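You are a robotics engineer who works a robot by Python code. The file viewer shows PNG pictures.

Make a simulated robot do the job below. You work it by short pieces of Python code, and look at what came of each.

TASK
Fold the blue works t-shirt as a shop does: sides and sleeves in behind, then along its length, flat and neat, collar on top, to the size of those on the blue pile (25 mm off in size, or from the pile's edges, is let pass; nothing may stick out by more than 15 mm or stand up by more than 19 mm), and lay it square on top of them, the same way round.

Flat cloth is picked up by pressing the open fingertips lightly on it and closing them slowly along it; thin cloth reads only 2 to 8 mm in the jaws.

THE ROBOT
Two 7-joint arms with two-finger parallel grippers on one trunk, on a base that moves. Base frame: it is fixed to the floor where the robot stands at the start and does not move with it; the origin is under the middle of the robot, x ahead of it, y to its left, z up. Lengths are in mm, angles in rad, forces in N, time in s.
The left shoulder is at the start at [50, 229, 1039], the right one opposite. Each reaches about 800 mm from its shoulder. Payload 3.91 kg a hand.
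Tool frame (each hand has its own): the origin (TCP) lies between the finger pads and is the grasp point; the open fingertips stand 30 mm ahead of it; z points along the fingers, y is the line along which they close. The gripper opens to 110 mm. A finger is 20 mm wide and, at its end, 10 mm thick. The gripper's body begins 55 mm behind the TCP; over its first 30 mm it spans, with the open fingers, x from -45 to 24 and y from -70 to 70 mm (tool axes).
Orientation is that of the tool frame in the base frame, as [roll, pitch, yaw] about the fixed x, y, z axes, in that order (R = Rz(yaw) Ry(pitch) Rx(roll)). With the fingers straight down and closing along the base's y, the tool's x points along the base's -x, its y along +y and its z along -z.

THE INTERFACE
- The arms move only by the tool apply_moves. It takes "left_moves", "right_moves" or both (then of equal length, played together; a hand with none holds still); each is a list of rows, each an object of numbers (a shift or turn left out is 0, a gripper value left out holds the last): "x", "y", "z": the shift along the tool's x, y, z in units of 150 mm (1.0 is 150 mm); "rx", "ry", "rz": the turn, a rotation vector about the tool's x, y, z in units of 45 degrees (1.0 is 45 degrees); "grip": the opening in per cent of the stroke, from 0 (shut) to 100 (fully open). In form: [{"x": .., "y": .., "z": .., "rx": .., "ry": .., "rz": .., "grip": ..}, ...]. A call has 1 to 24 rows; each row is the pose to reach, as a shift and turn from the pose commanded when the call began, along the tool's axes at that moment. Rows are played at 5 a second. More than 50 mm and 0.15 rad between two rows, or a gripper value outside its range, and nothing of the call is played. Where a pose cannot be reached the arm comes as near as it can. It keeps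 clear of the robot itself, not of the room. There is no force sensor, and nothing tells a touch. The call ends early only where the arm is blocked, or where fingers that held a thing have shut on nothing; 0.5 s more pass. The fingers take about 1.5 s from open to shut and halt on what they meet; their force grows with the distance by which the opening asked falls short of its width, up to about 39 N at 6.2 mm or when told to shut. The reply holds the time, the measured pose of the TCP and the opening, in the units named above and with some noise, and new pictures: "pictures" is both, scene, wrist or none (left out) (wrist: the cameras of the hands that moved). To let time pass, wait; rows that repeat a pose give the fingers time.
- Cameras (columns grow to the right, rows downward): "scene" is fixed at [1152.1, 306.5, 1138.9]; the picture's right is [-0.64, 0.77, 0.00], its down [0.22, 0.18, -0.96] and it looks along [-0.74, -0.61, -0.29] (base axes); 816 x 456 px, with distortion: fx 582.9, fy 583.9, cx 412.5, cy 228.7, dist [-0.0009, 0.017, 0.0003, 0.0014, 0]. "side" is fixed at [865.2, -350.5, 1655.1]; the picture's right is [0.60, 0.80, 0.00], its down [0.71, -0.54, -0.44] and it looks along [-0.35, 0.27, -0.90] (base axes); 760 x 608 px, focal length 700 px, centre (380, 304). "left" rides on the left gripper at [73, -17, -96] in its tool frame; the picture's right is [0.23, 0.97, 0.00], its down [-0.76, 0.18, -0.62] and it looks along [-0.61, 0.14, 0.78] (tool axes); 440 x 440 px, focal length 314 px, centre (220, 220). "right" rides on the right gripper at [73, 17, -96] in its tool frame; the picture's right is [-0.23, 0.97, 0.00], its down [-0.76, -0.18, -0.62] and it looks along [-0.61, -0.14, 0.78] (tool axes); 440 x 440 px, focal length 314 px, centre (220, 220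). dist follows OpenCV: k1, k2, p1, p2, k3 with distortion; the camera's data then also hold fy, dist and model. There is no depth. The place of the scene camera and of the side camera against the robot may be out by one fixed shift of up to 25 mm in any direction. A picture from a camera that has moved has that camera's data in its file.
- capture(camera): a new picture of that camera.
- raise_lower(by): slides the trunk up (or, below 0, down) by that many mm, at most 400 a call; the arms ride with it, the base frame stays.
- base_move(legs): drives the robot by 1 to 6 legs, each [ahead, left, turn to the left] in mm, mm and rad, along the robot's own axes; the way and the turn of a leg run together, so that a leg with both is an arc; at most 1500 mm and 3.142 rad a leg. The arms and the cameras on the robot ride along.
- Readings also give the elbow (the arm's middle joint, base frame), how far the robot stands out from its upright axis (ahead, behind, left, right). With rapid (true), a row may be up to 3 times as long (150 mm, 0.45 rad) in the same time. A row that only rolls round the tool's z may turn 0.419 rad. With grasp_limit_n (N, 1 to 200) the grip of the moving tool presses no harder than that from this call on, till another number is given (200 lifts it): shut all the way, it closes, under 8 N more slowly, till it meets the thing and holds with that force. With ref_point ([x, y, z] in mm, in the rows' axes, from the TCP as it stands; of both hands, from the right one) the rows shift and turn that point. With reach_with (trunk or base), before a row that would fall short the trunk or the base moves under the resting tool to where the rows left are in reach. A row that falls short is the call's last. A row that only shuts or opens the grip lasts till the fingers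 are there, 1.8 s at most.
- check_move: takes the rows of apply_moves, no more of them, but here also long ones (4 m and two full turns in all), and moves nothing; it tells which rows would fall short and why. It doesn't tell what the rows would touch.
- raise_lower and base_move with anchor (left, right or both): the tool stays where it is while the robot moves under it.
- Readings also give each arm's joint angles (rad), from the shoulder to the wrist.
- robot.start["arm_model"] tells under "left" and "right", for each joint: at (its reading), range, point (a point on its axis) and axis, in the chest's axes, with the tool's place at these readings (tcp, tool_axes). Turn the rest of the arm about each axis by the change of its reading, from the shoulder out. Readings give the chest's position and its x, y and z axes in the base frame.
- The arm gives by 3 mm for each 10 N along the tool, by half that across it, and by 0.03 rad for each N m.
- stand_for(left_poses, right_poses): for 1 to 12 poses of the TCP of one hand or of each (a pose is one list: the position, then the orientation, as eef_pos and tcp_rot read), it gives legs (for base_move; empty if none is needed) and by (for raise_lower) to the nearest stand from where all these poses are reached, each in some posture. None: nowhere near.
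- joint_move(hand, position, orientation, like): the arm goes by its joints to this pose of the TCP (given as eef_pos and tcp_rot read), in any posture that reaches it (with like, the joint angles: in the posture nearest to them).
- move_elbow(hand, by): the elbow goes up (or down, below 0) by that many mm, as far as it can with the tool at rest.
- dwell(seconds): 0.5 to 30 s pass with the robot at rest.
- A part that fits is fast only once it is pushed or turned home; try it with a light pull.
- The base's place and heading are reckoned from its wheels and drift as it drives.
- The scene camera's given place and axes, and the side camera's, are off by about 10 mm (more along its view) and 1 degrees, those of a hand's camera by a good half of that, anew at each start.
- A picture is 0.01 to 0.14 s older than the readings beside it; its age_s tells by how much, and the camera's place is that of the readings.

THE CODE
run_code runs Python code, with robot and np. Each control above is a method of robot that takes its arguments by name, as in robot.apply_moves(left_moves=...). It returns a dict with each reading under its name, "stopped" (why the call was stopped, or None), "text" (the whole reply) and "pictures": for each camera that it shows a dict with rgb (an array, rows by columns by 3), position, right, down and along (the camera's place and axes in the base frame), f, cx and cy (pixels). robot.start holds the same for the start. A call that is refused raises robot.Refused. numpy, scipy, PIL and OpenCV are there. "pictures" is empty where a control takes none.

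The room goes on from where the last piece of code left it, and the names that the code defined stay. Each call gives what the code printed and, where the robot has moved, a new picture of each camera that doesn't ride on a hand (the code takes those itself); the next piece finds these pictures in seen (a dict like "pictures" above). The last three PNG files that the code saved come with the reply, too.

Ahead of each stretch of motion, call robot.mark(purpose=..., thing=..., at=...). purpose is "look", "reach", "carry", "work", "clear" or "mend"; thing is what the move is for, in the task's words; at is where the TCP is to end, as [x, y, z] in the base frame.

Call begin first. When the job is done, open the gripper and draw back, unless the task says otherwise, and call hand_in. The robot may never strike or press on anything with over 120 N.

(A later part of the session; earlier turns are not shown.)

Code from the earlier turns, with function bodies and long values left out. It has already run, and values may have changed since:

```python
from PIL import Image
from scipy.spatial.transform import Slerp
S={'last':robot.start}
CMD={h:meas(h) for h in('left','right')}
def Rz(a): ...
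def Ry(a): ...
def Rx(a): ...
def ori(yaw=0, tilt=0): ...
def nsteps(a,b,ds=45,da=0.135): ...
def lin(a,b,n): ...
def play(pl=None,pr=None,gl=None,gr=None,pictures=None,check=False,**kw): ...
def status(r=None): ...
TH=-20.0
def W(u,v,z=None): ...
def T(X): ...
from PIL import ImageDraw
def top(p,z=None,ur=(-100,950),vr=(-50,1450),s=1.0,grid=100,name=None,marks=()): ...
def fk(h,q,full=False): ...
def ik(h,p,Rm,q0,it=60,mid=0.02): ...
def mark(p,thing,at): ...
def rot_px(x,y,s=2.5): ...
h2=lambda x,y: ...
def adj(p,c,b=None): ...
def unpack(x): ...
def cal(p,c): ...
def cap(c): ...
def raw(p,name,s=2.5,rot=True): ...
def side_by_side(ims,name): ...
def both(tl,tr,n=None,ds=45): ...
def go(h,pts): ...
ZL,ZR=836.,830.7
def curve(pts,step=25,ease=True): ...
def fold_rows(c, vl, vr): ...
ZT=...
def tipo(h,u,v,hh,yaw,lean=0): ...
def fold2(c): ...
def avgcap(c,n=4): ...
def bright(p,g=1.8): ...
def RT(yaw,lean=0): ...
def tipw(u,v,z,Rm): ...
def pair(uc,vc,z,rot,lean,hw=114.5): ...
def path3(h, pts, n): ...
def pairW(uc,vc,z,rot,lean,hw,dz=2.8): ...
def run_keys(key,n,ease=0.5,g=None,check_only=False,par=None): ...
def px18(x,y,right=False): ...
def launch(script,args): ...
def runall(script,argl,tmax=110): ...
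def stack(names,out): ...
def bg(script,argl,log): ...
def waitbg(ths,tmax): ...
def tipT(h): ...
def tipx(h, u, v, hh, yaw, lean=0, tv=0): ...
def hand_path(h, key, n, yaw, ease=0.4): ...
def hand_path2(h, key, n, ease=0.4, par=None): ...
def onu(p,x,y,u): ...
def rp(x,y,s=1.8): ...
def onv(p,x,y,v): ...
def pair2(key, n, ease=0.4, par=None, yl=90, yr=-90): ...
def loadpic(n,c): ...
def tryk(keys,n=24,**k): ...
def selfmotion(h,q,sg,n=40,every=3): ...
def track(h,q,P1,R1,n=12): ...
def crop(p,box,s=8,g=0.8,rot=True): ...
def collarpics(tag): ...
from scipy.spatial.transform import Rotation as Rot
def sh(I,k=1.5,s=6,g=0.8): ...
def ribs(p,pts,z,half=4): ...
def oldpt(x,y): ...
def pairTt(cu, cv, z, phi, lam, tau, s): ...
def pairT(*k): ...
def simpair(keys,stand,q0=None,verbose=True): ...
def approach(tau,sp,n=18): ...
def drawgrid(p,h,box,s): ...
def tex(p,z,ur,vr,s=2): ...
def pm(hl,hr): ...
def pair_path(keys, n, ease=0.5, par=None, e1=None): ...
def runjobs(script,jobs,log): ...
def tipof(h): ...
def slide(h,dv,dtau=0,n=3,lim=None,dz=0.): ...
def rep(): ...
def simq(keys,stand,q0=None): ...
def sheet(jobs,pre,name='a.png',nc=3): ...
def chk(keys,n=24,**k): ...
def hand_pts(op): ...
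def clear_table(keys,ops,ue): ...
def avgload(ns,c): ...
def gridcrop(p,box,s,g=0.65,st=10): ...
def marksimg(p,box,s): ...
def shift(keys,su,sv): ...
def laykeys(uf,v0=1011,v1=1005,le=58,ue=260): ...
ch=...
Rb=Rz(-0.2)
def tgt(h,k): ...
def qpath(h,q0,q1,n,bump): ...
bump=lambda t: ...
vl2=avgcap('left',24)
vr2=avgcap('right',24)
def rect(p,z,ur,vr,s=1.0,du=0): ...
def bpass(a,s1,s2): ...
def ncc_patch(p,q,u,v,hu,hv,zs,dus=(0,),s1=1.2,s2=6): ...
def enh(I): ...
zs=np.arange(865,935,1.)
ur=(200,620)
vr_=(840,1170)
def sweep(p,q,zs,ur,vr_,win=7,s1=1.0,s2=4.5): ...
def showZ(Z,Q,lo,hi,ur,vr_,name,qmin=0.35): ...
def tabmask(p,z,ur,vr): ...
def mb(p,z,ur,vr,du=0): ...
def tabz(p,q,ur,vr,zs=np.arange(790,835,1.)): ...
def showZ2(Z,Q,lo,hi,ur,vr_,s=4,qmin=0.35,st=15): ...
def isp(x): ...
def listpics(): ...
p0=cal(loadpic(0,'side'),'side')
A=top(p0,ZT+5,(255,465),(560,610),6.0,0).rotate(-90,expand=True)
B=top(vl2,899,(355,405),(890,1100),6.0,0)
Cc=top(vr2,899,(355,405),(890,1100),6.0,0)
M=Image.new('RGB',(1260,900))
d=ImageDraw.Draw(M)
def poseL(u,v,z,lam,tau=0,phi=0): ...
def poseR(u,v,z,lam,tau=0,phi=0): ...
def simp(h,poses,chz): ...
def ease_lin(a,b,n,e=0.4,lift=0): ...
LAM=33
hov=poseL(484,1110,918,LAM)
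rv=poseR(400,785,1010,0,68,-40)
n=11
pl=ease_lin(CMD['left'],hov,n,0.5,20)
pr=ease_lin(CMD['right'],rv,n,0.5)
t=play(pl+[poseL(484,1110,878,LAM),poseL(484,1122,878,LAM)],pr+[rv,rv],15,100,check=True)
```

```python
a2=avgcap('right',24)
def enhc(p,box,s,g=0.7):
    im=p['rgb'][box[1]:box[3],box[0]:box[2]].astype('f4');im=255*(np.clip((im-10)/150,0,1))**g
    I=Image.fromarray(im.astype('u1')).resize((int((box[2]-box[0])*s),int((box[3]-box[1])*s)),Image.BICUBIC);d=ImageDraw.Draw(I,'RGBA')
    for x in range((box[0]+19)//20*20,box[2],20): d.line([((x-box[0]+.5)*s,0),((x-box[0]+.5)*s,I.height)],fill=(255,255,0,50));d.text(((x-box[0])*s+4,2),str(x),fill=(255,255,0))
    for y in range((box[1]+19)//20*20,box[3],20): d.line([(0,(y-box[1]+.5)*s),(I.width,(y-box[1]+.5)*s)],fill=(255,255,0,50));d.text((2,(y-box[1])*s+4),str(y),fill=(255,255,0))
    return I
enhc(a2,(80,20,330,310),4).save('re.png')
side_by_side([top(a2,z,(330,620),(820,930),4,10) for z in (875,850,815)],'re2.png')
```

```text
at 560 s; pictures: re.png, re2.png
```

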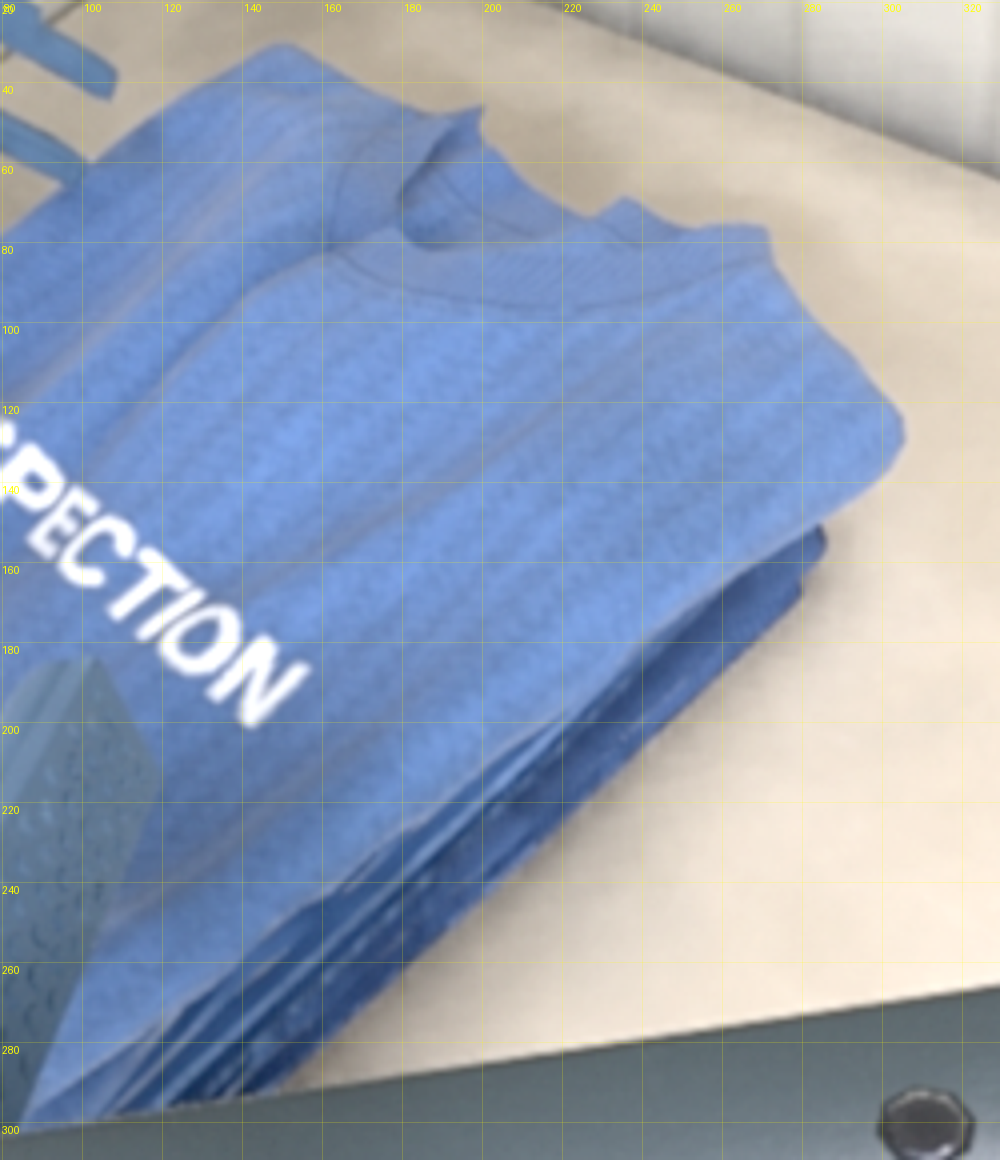

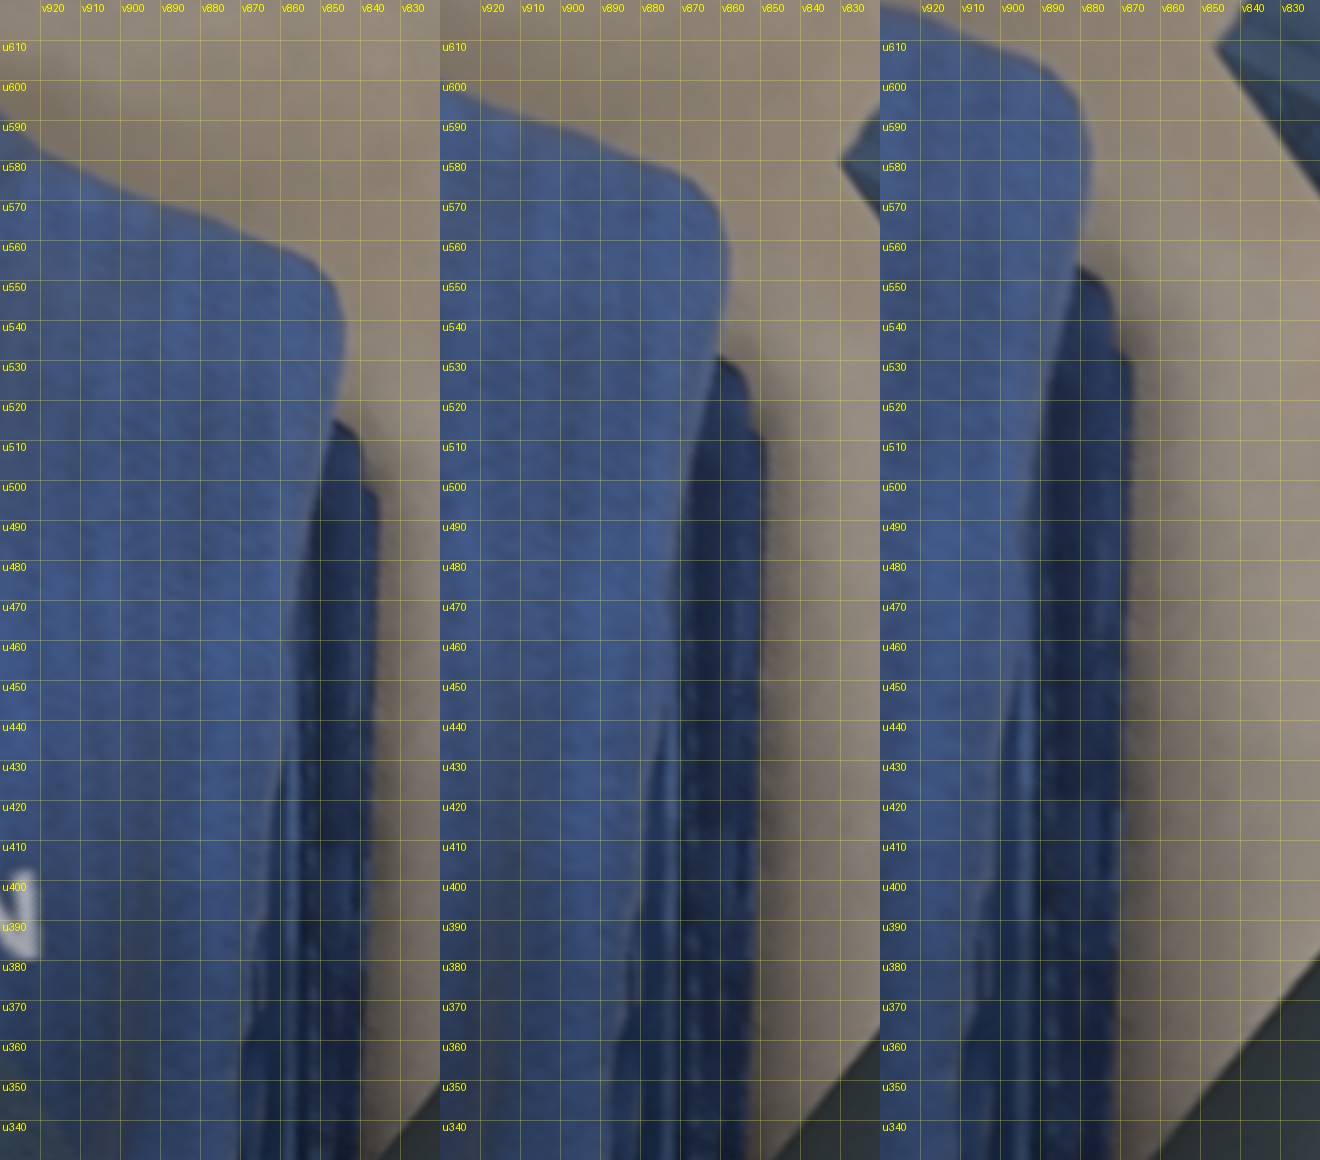

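```python
def errz(h='left'):
    return np.array(S['last'][h+'_eef_pos'])-CMD[h][0]
mark('work','blue works t-shirt',poseL(484,1110,884,LAM)[0])
e0=errz();print(e0)
zt=887
r=play(ease_lin(CMD['left'],poseL(484,1110,zt,LAM),4,0.6),None,15);print(zt,np.round(errz()-e0,1))
while (errz()-e0)[2]<1.0 and zt>876:
    zt-=3.5;r=play([poseL(484,1110,zt,LAM)],None,15);print(zt,np.round(errz()-e0,1))
b1=avgcap('left',6);b2=avgcap('right',8)
side_by_side([Image.fromarray(p['rgb']).resize((880,880),Image.BICUBIC) for p in (b1,b2)],'ap.png')
```

```text
[-0.4  0.5 -0.4]
887 [ 0.5  0.2 -0.1]
883.5 [0.8 0.5 0.2]
880.0 [0.8 0.4 0.6]
876.5 [0.9 0.4 3. ]
at 563 s; pictures: scene, side, ap.png
```

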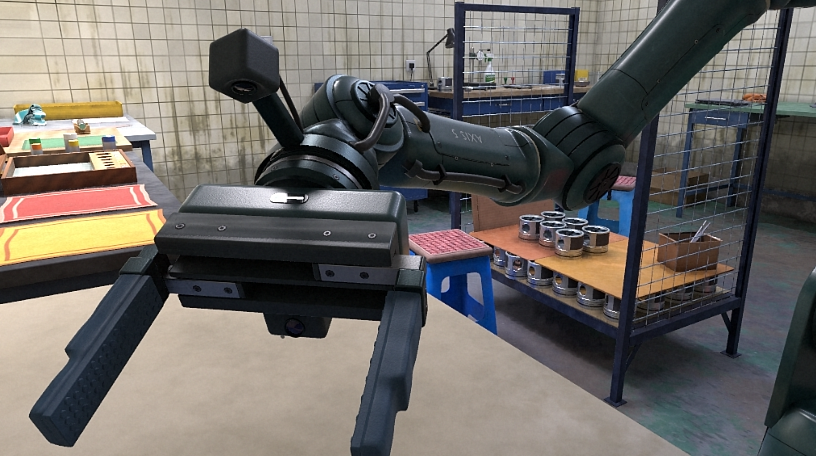

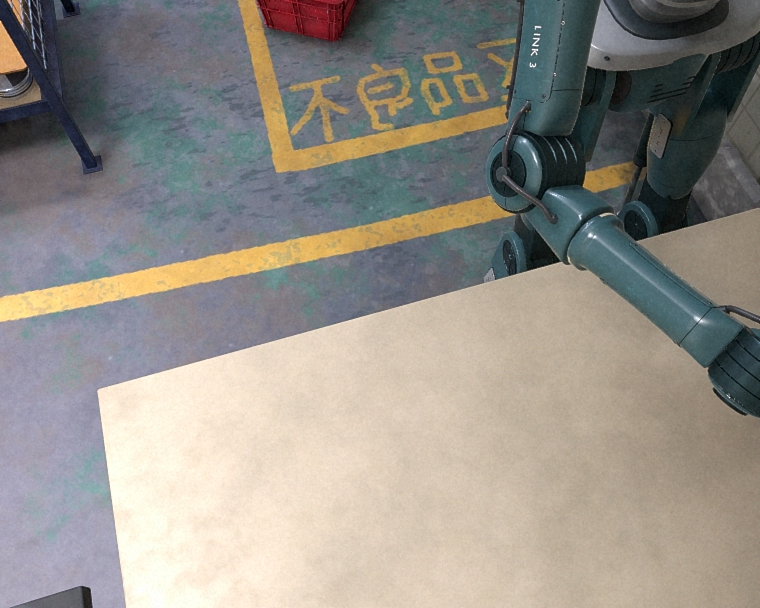

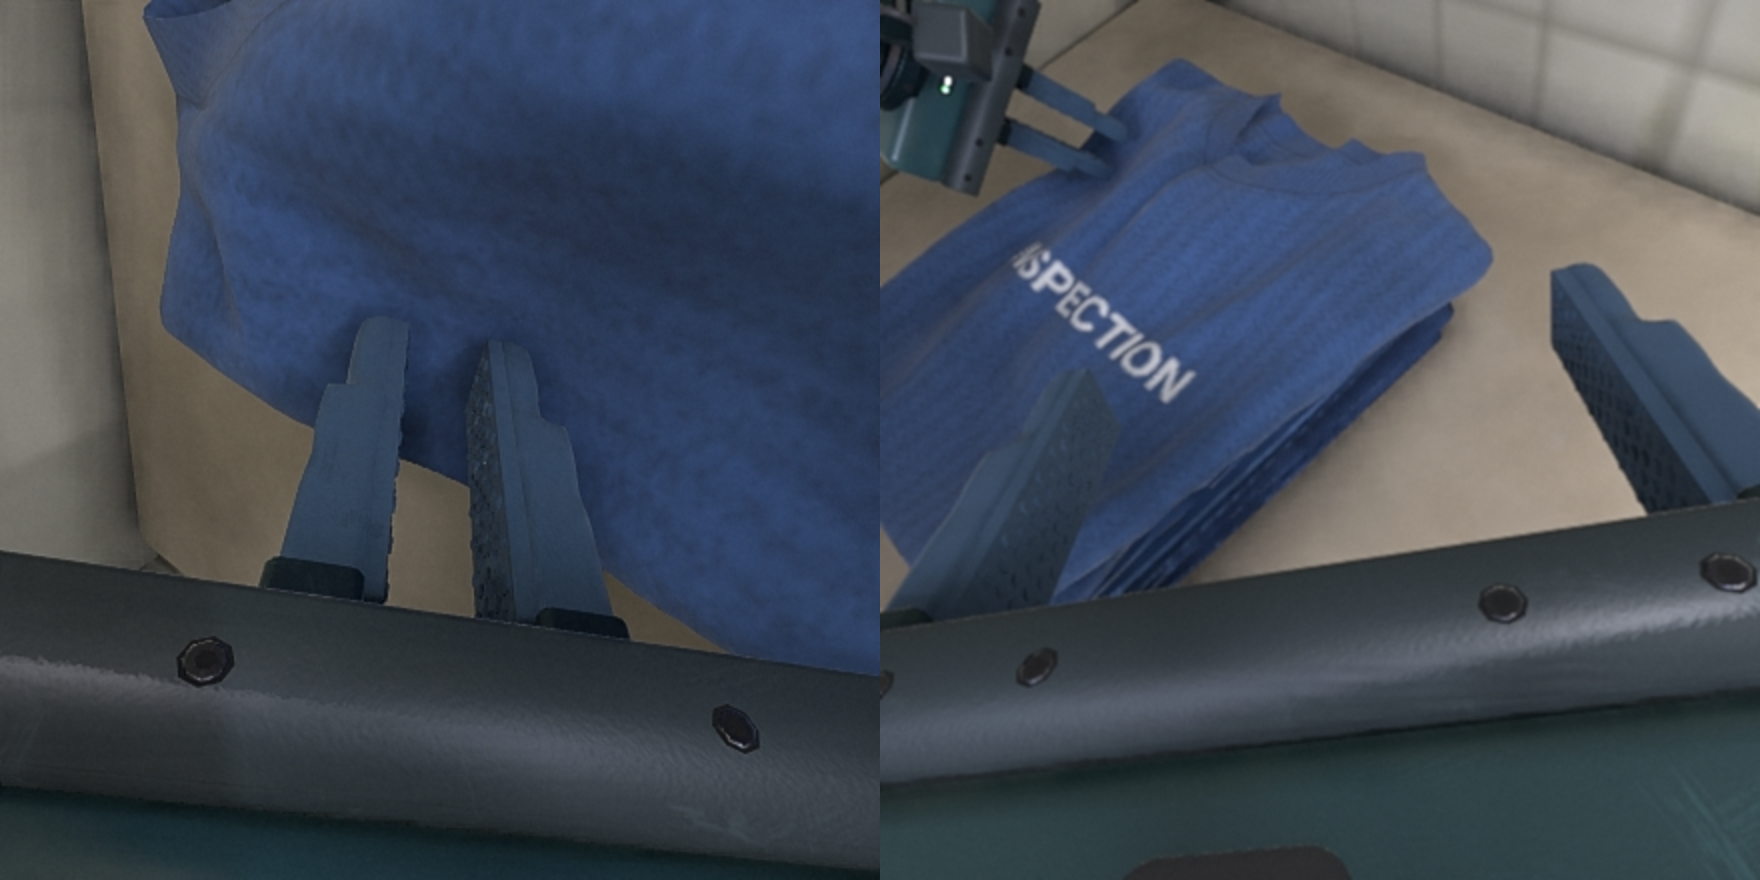

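```python
r=play([poseL(484,1110+d,z,LAM) for d,z in((1.5,878),(4.5,878.4),(7.5,878.4),(9,878.4))],None,15);print(np.round(errz()-e0,1))
c1=avgcap('left',6);c2=avgcap('right',16)
side_by_side([enhc(p,(20,10,290,220),3.4) for p in (a2,c2)],'cmp.png')
side_by_side([Image.fromarray(p['rgb']).resize((880,880),Image.BICUBIC) for p in (b1,c1)],'ap.png')
```

```text
[ 0.1 -2.   1.6]
at 568 s; pictures: scene, side, cmp.png, ap.png
```

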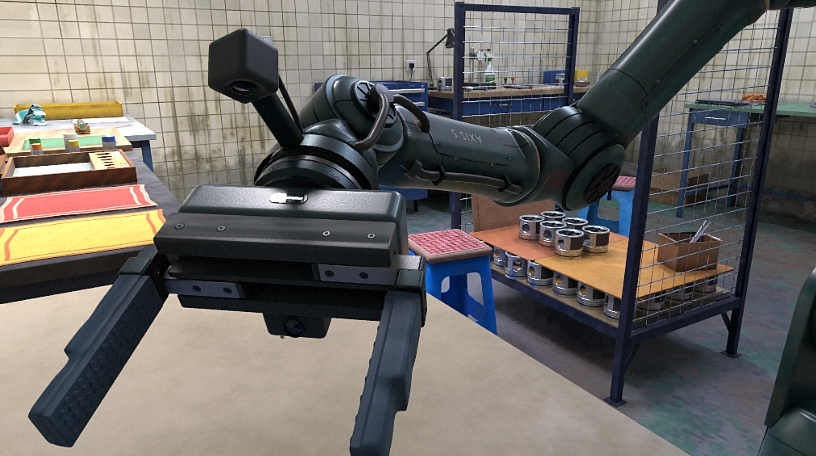

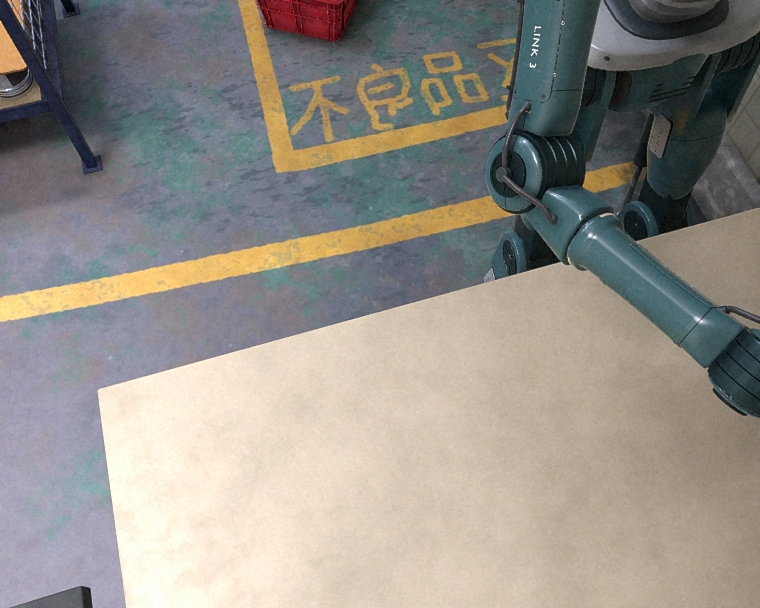

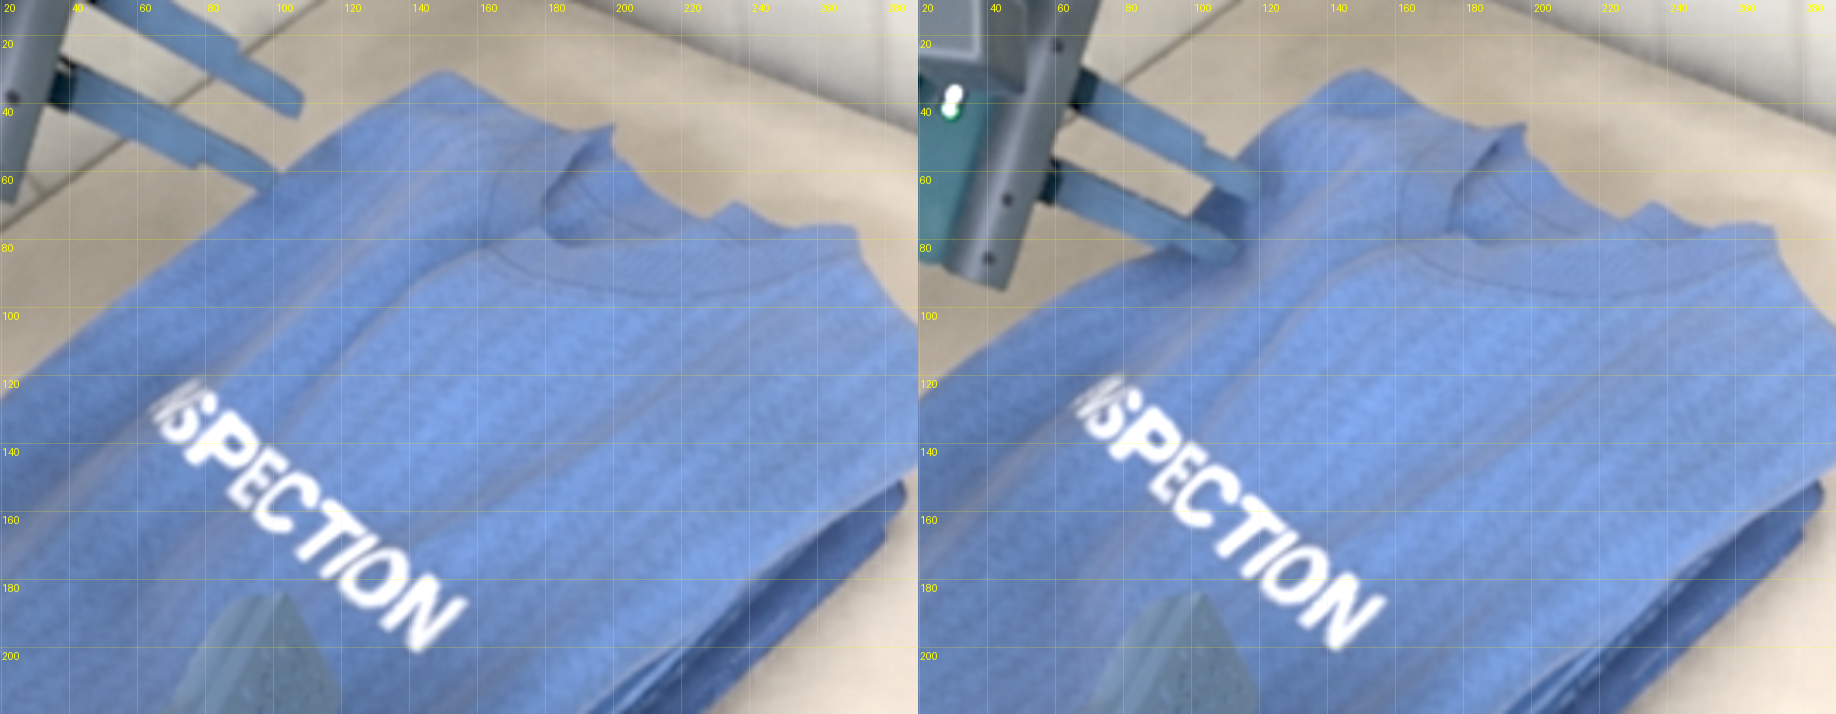

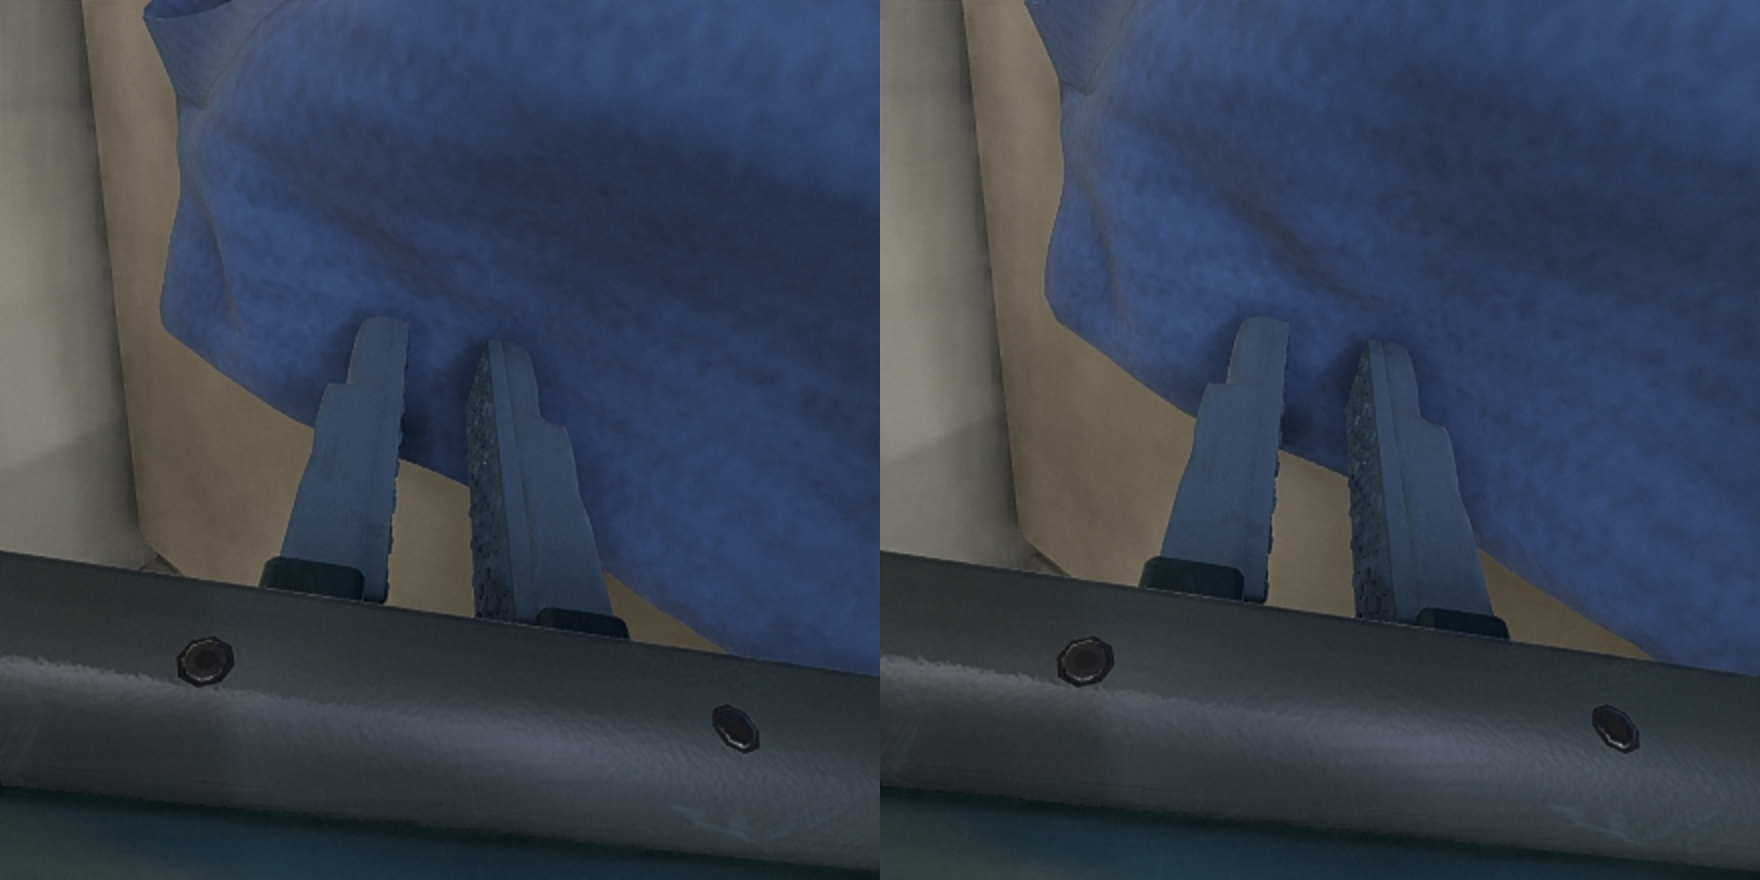

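```python
r=play([poseL(484,1110+d,z,LAM) for d,z in((11,879),(13.5,879.2),(16,879.2),(17,879.2))],None,15);print(np.round(errz()-e0,1))
d1=avgcap('left',6);d2=avgcap('right',16)
side_by_side([enhc(p,(20,10,290,220),3.4) for p in (a2,d2)],'cmp.png')
side_by_side([Image.fromarray(p['rgb']).resize((880,880),Image.BICUBIC) for p in (c1,d1)],'ap.png')
```

```text
[0.9 0.2 1.1]
at 574 s; pictures: scene, side, cmp.png, ap.png
```

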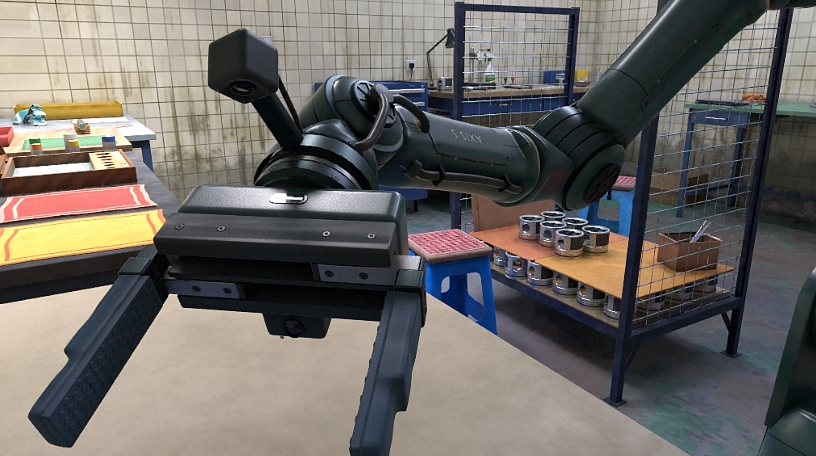

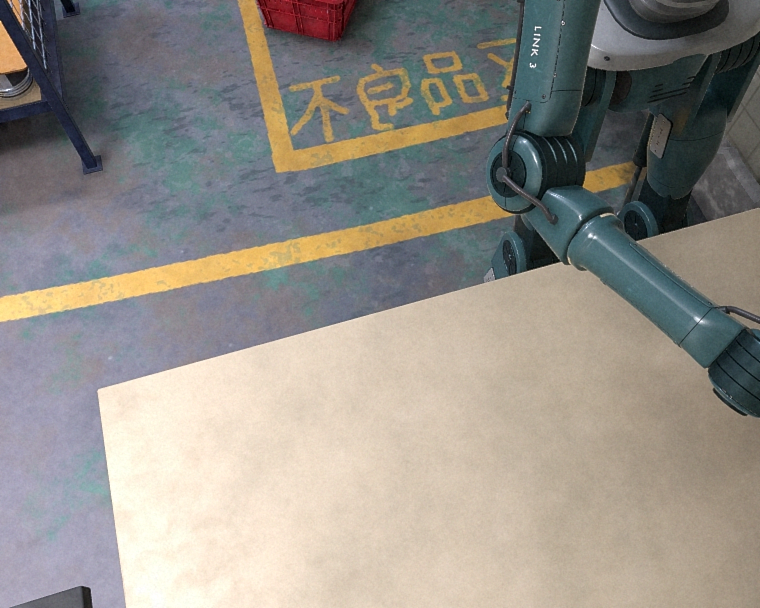

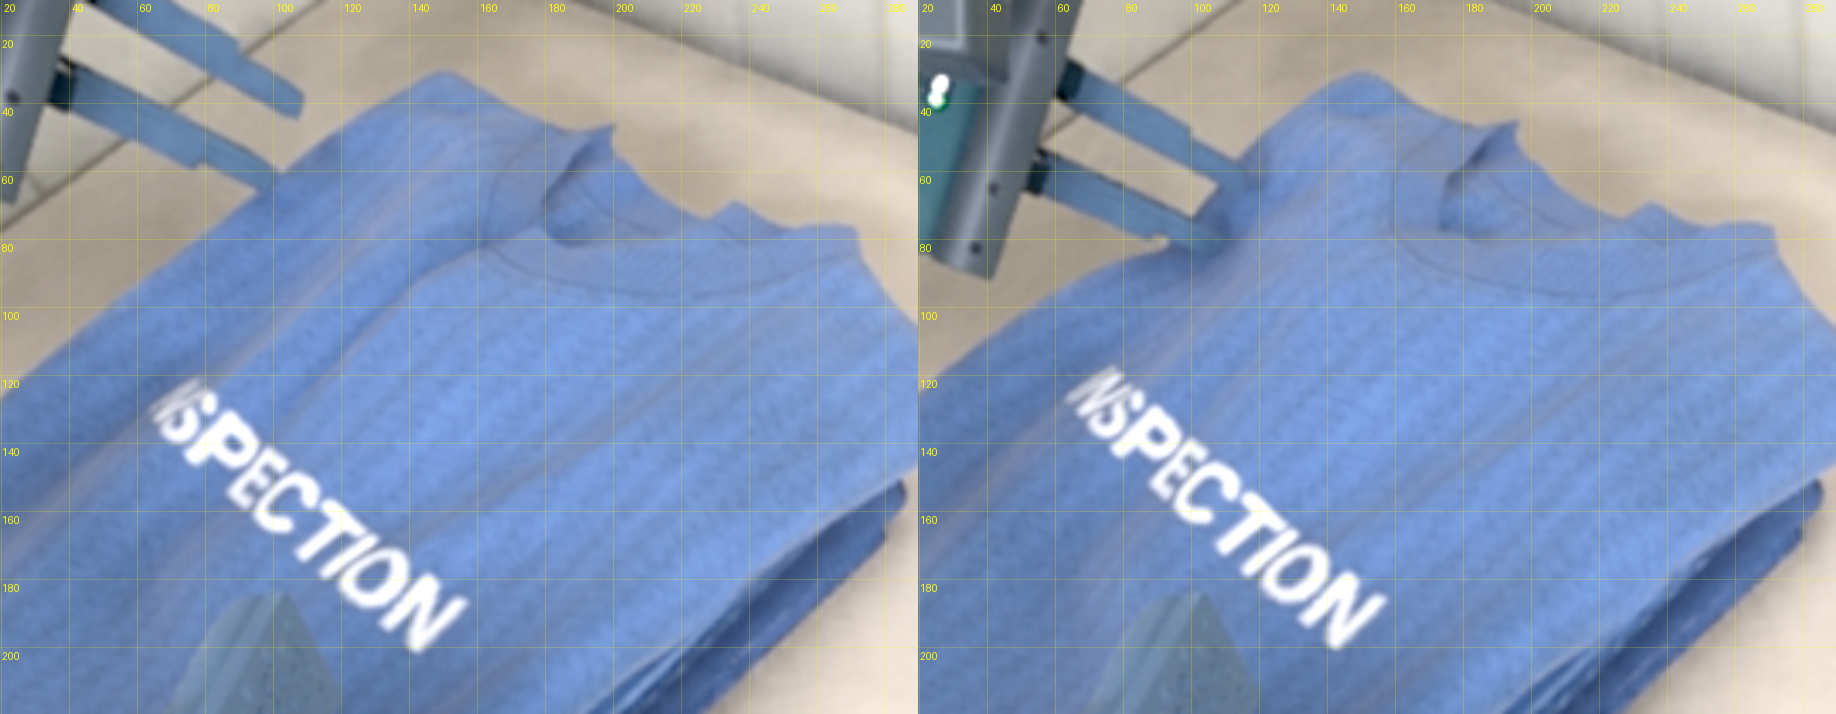

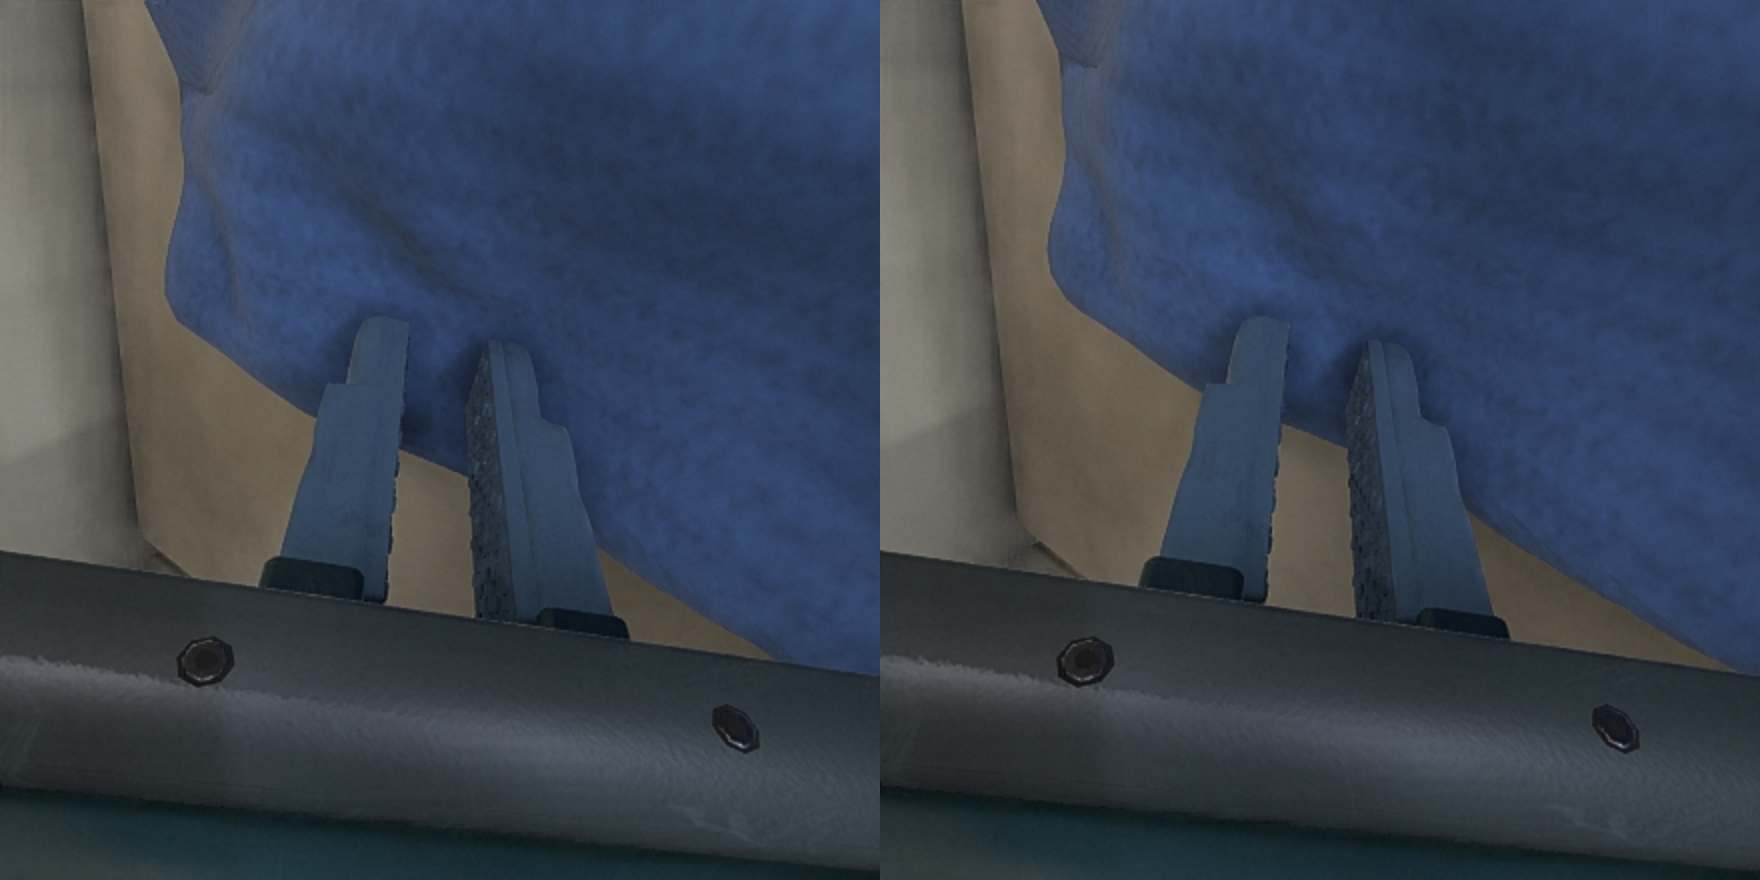

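```python
kv3=(358,1005,1130,0,14,40,200);tl,tr=pairT(*kv3)
up=[poseL(484,1127,z,LAM) for z in (883,893,912)]
pl=up+ease_lin(up[-1],tl,10,0.25,25);pr=ease_lin(CMD['right'],tr,13,0.5)
gl=[15]*4+list(np.linspace(25,100,9))
t=play(pl,pr,gl,100,check=True);print(t[:400])
if 'fall short' not in t:
    mark('clear','blue works t-shirt',tl[0])
    r=play(pl,pr,gl,100);status()
    vl4=avgcap('left',24);vr4=avgcap('right',24)
    C5=sweep(vl4,vr4,zs,ur,vr_,win=6);Z5=zs[C5.argmax(0)];Q5=C5.max(0)
    side_by_side([showZ(Z5,Q5,875,925,ur,vr_,None),top(vl4,898,ur,vr_,2.0,50),top(vr4,898,ur,vr_,2.0,50)],'z.png')
    side_by_side([Image.fromarray(p['rgb']).resize((880,880),Image.BICUBIC) for p in (vl4,vr4)],'insp_raw.png')
```

```text
every row is in reach
left [1118.4  476.3 1155.1] err [ 0.7  1.4 -0.2] ang 0.003 grip 110.0 q [1.682, 0.836, -1.696, 1.126, -0.836, 1.194, -1.503] elb [874.1, 765.8, 1297.0]
right [1036.7  251.4 1149.7] err [ 0.6  0.6 -0.3] ang 0.002 grip 109.6 q [1.171, 0.131, -0.712, 1.15, -1.918, 1.426, -0.948] elb [694.9, 82.8, 1168.9]
t 579.4 base [462.0, 443.2, -0.353] chest [464.8, 442.6, 1274.8]
at 579 s; pictures: scene, side, z.png, insp_raw.png
```

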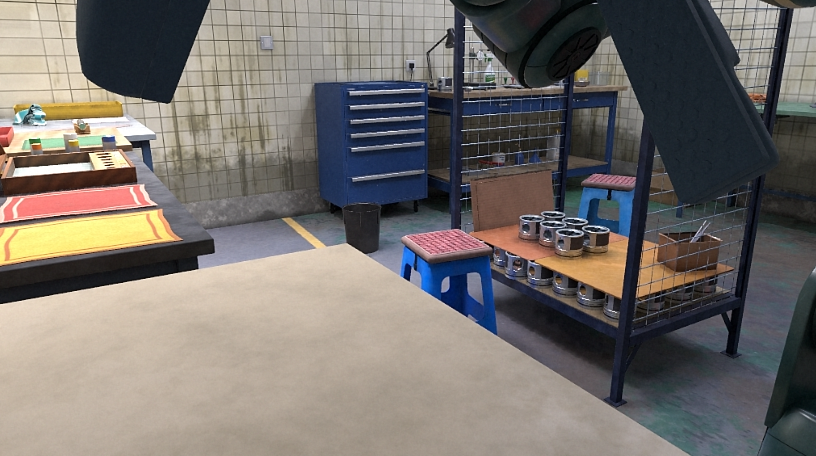

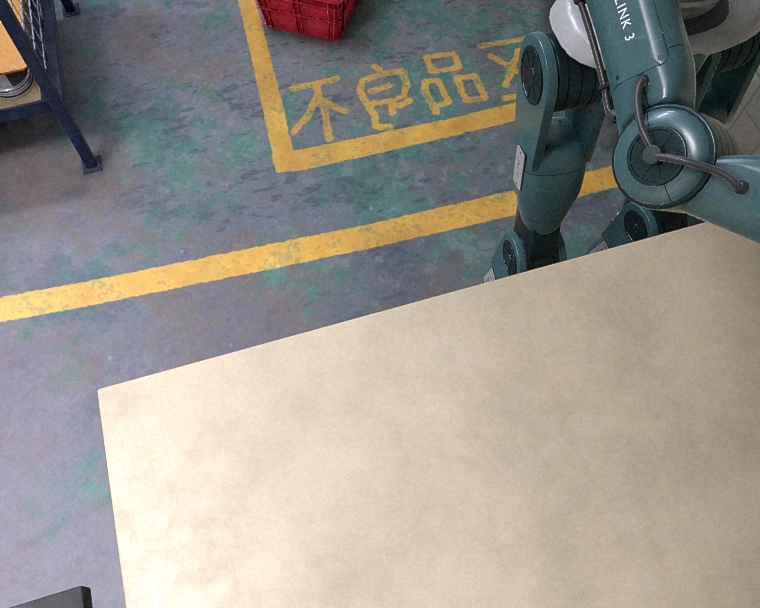

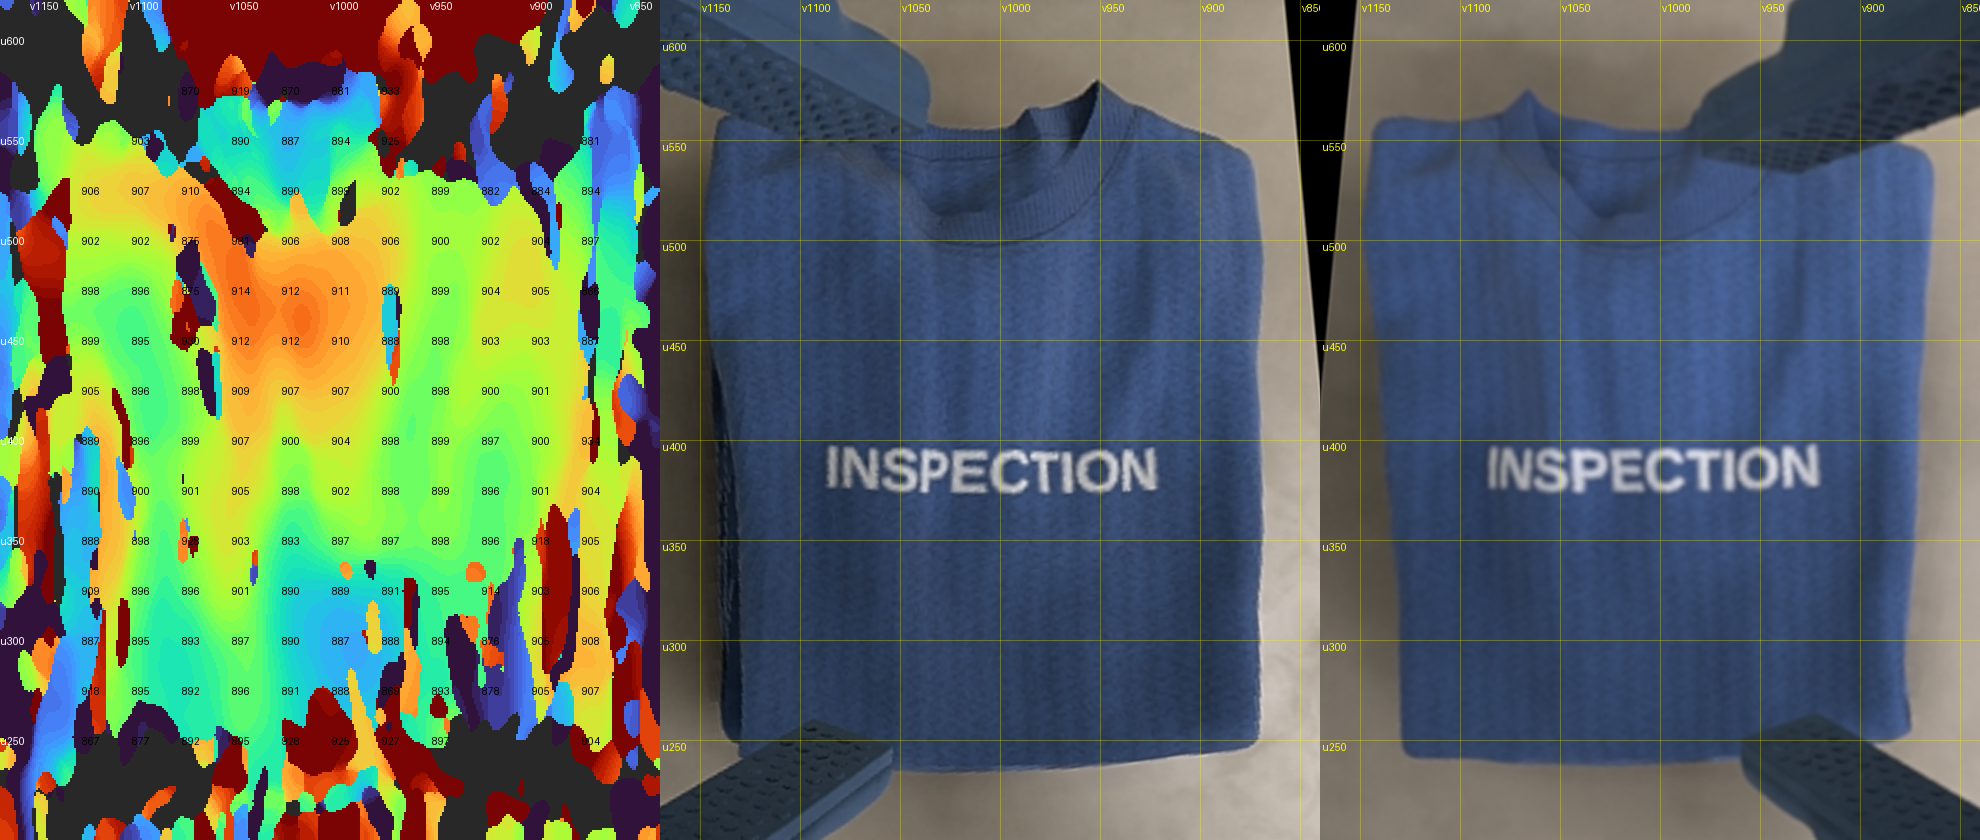

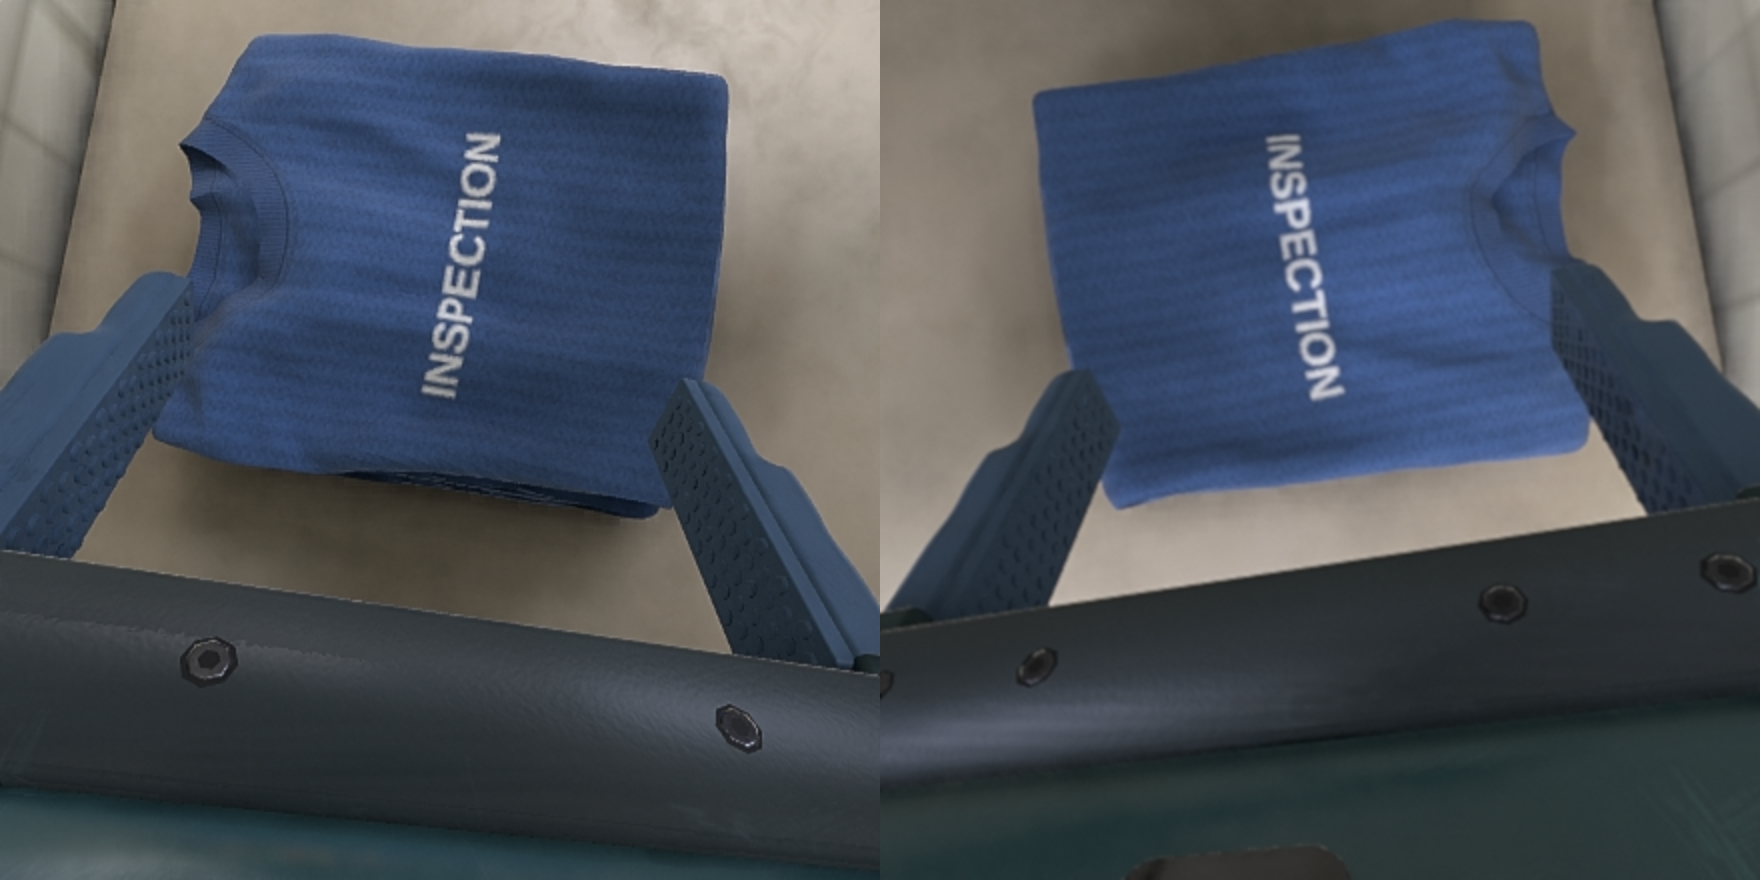

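```python
h0=poseL(485,1049,925,LAM)
pl=ease_lin(CMD['left'],h0,9,0.2,20)+[poseL(485,1049,z,LAM) for z in (908,896,889)]
gl=list(np.linspace(90,15,8))+[15]*4
test=pl+[poseL(485,1035,915,LAM),poseL(481,1021,886,LAM),poseL(483,1008,915,LAM),poseL(485,996,886,LAM)]
t=play(test,None,15,check=True);print(t[:400])
if 'fall short' not in t:
    mark('work','blue works t-shirt',pl[-1][0])
    r=play(pl,None,gl);print(np.round(errz(),1))
    e1=avgcap('left',4);e2=avgcap('right',6)
    side_by_side([Image.fromarray(p['rgb']).resize((880,880),Image.BICUBIC) for p in (e1,e2)],'ap.png')
```

```text
every row is in reach
[-0.1  0.9 -0.4]
at 582 s; pictures: scene, side, ap.png
```

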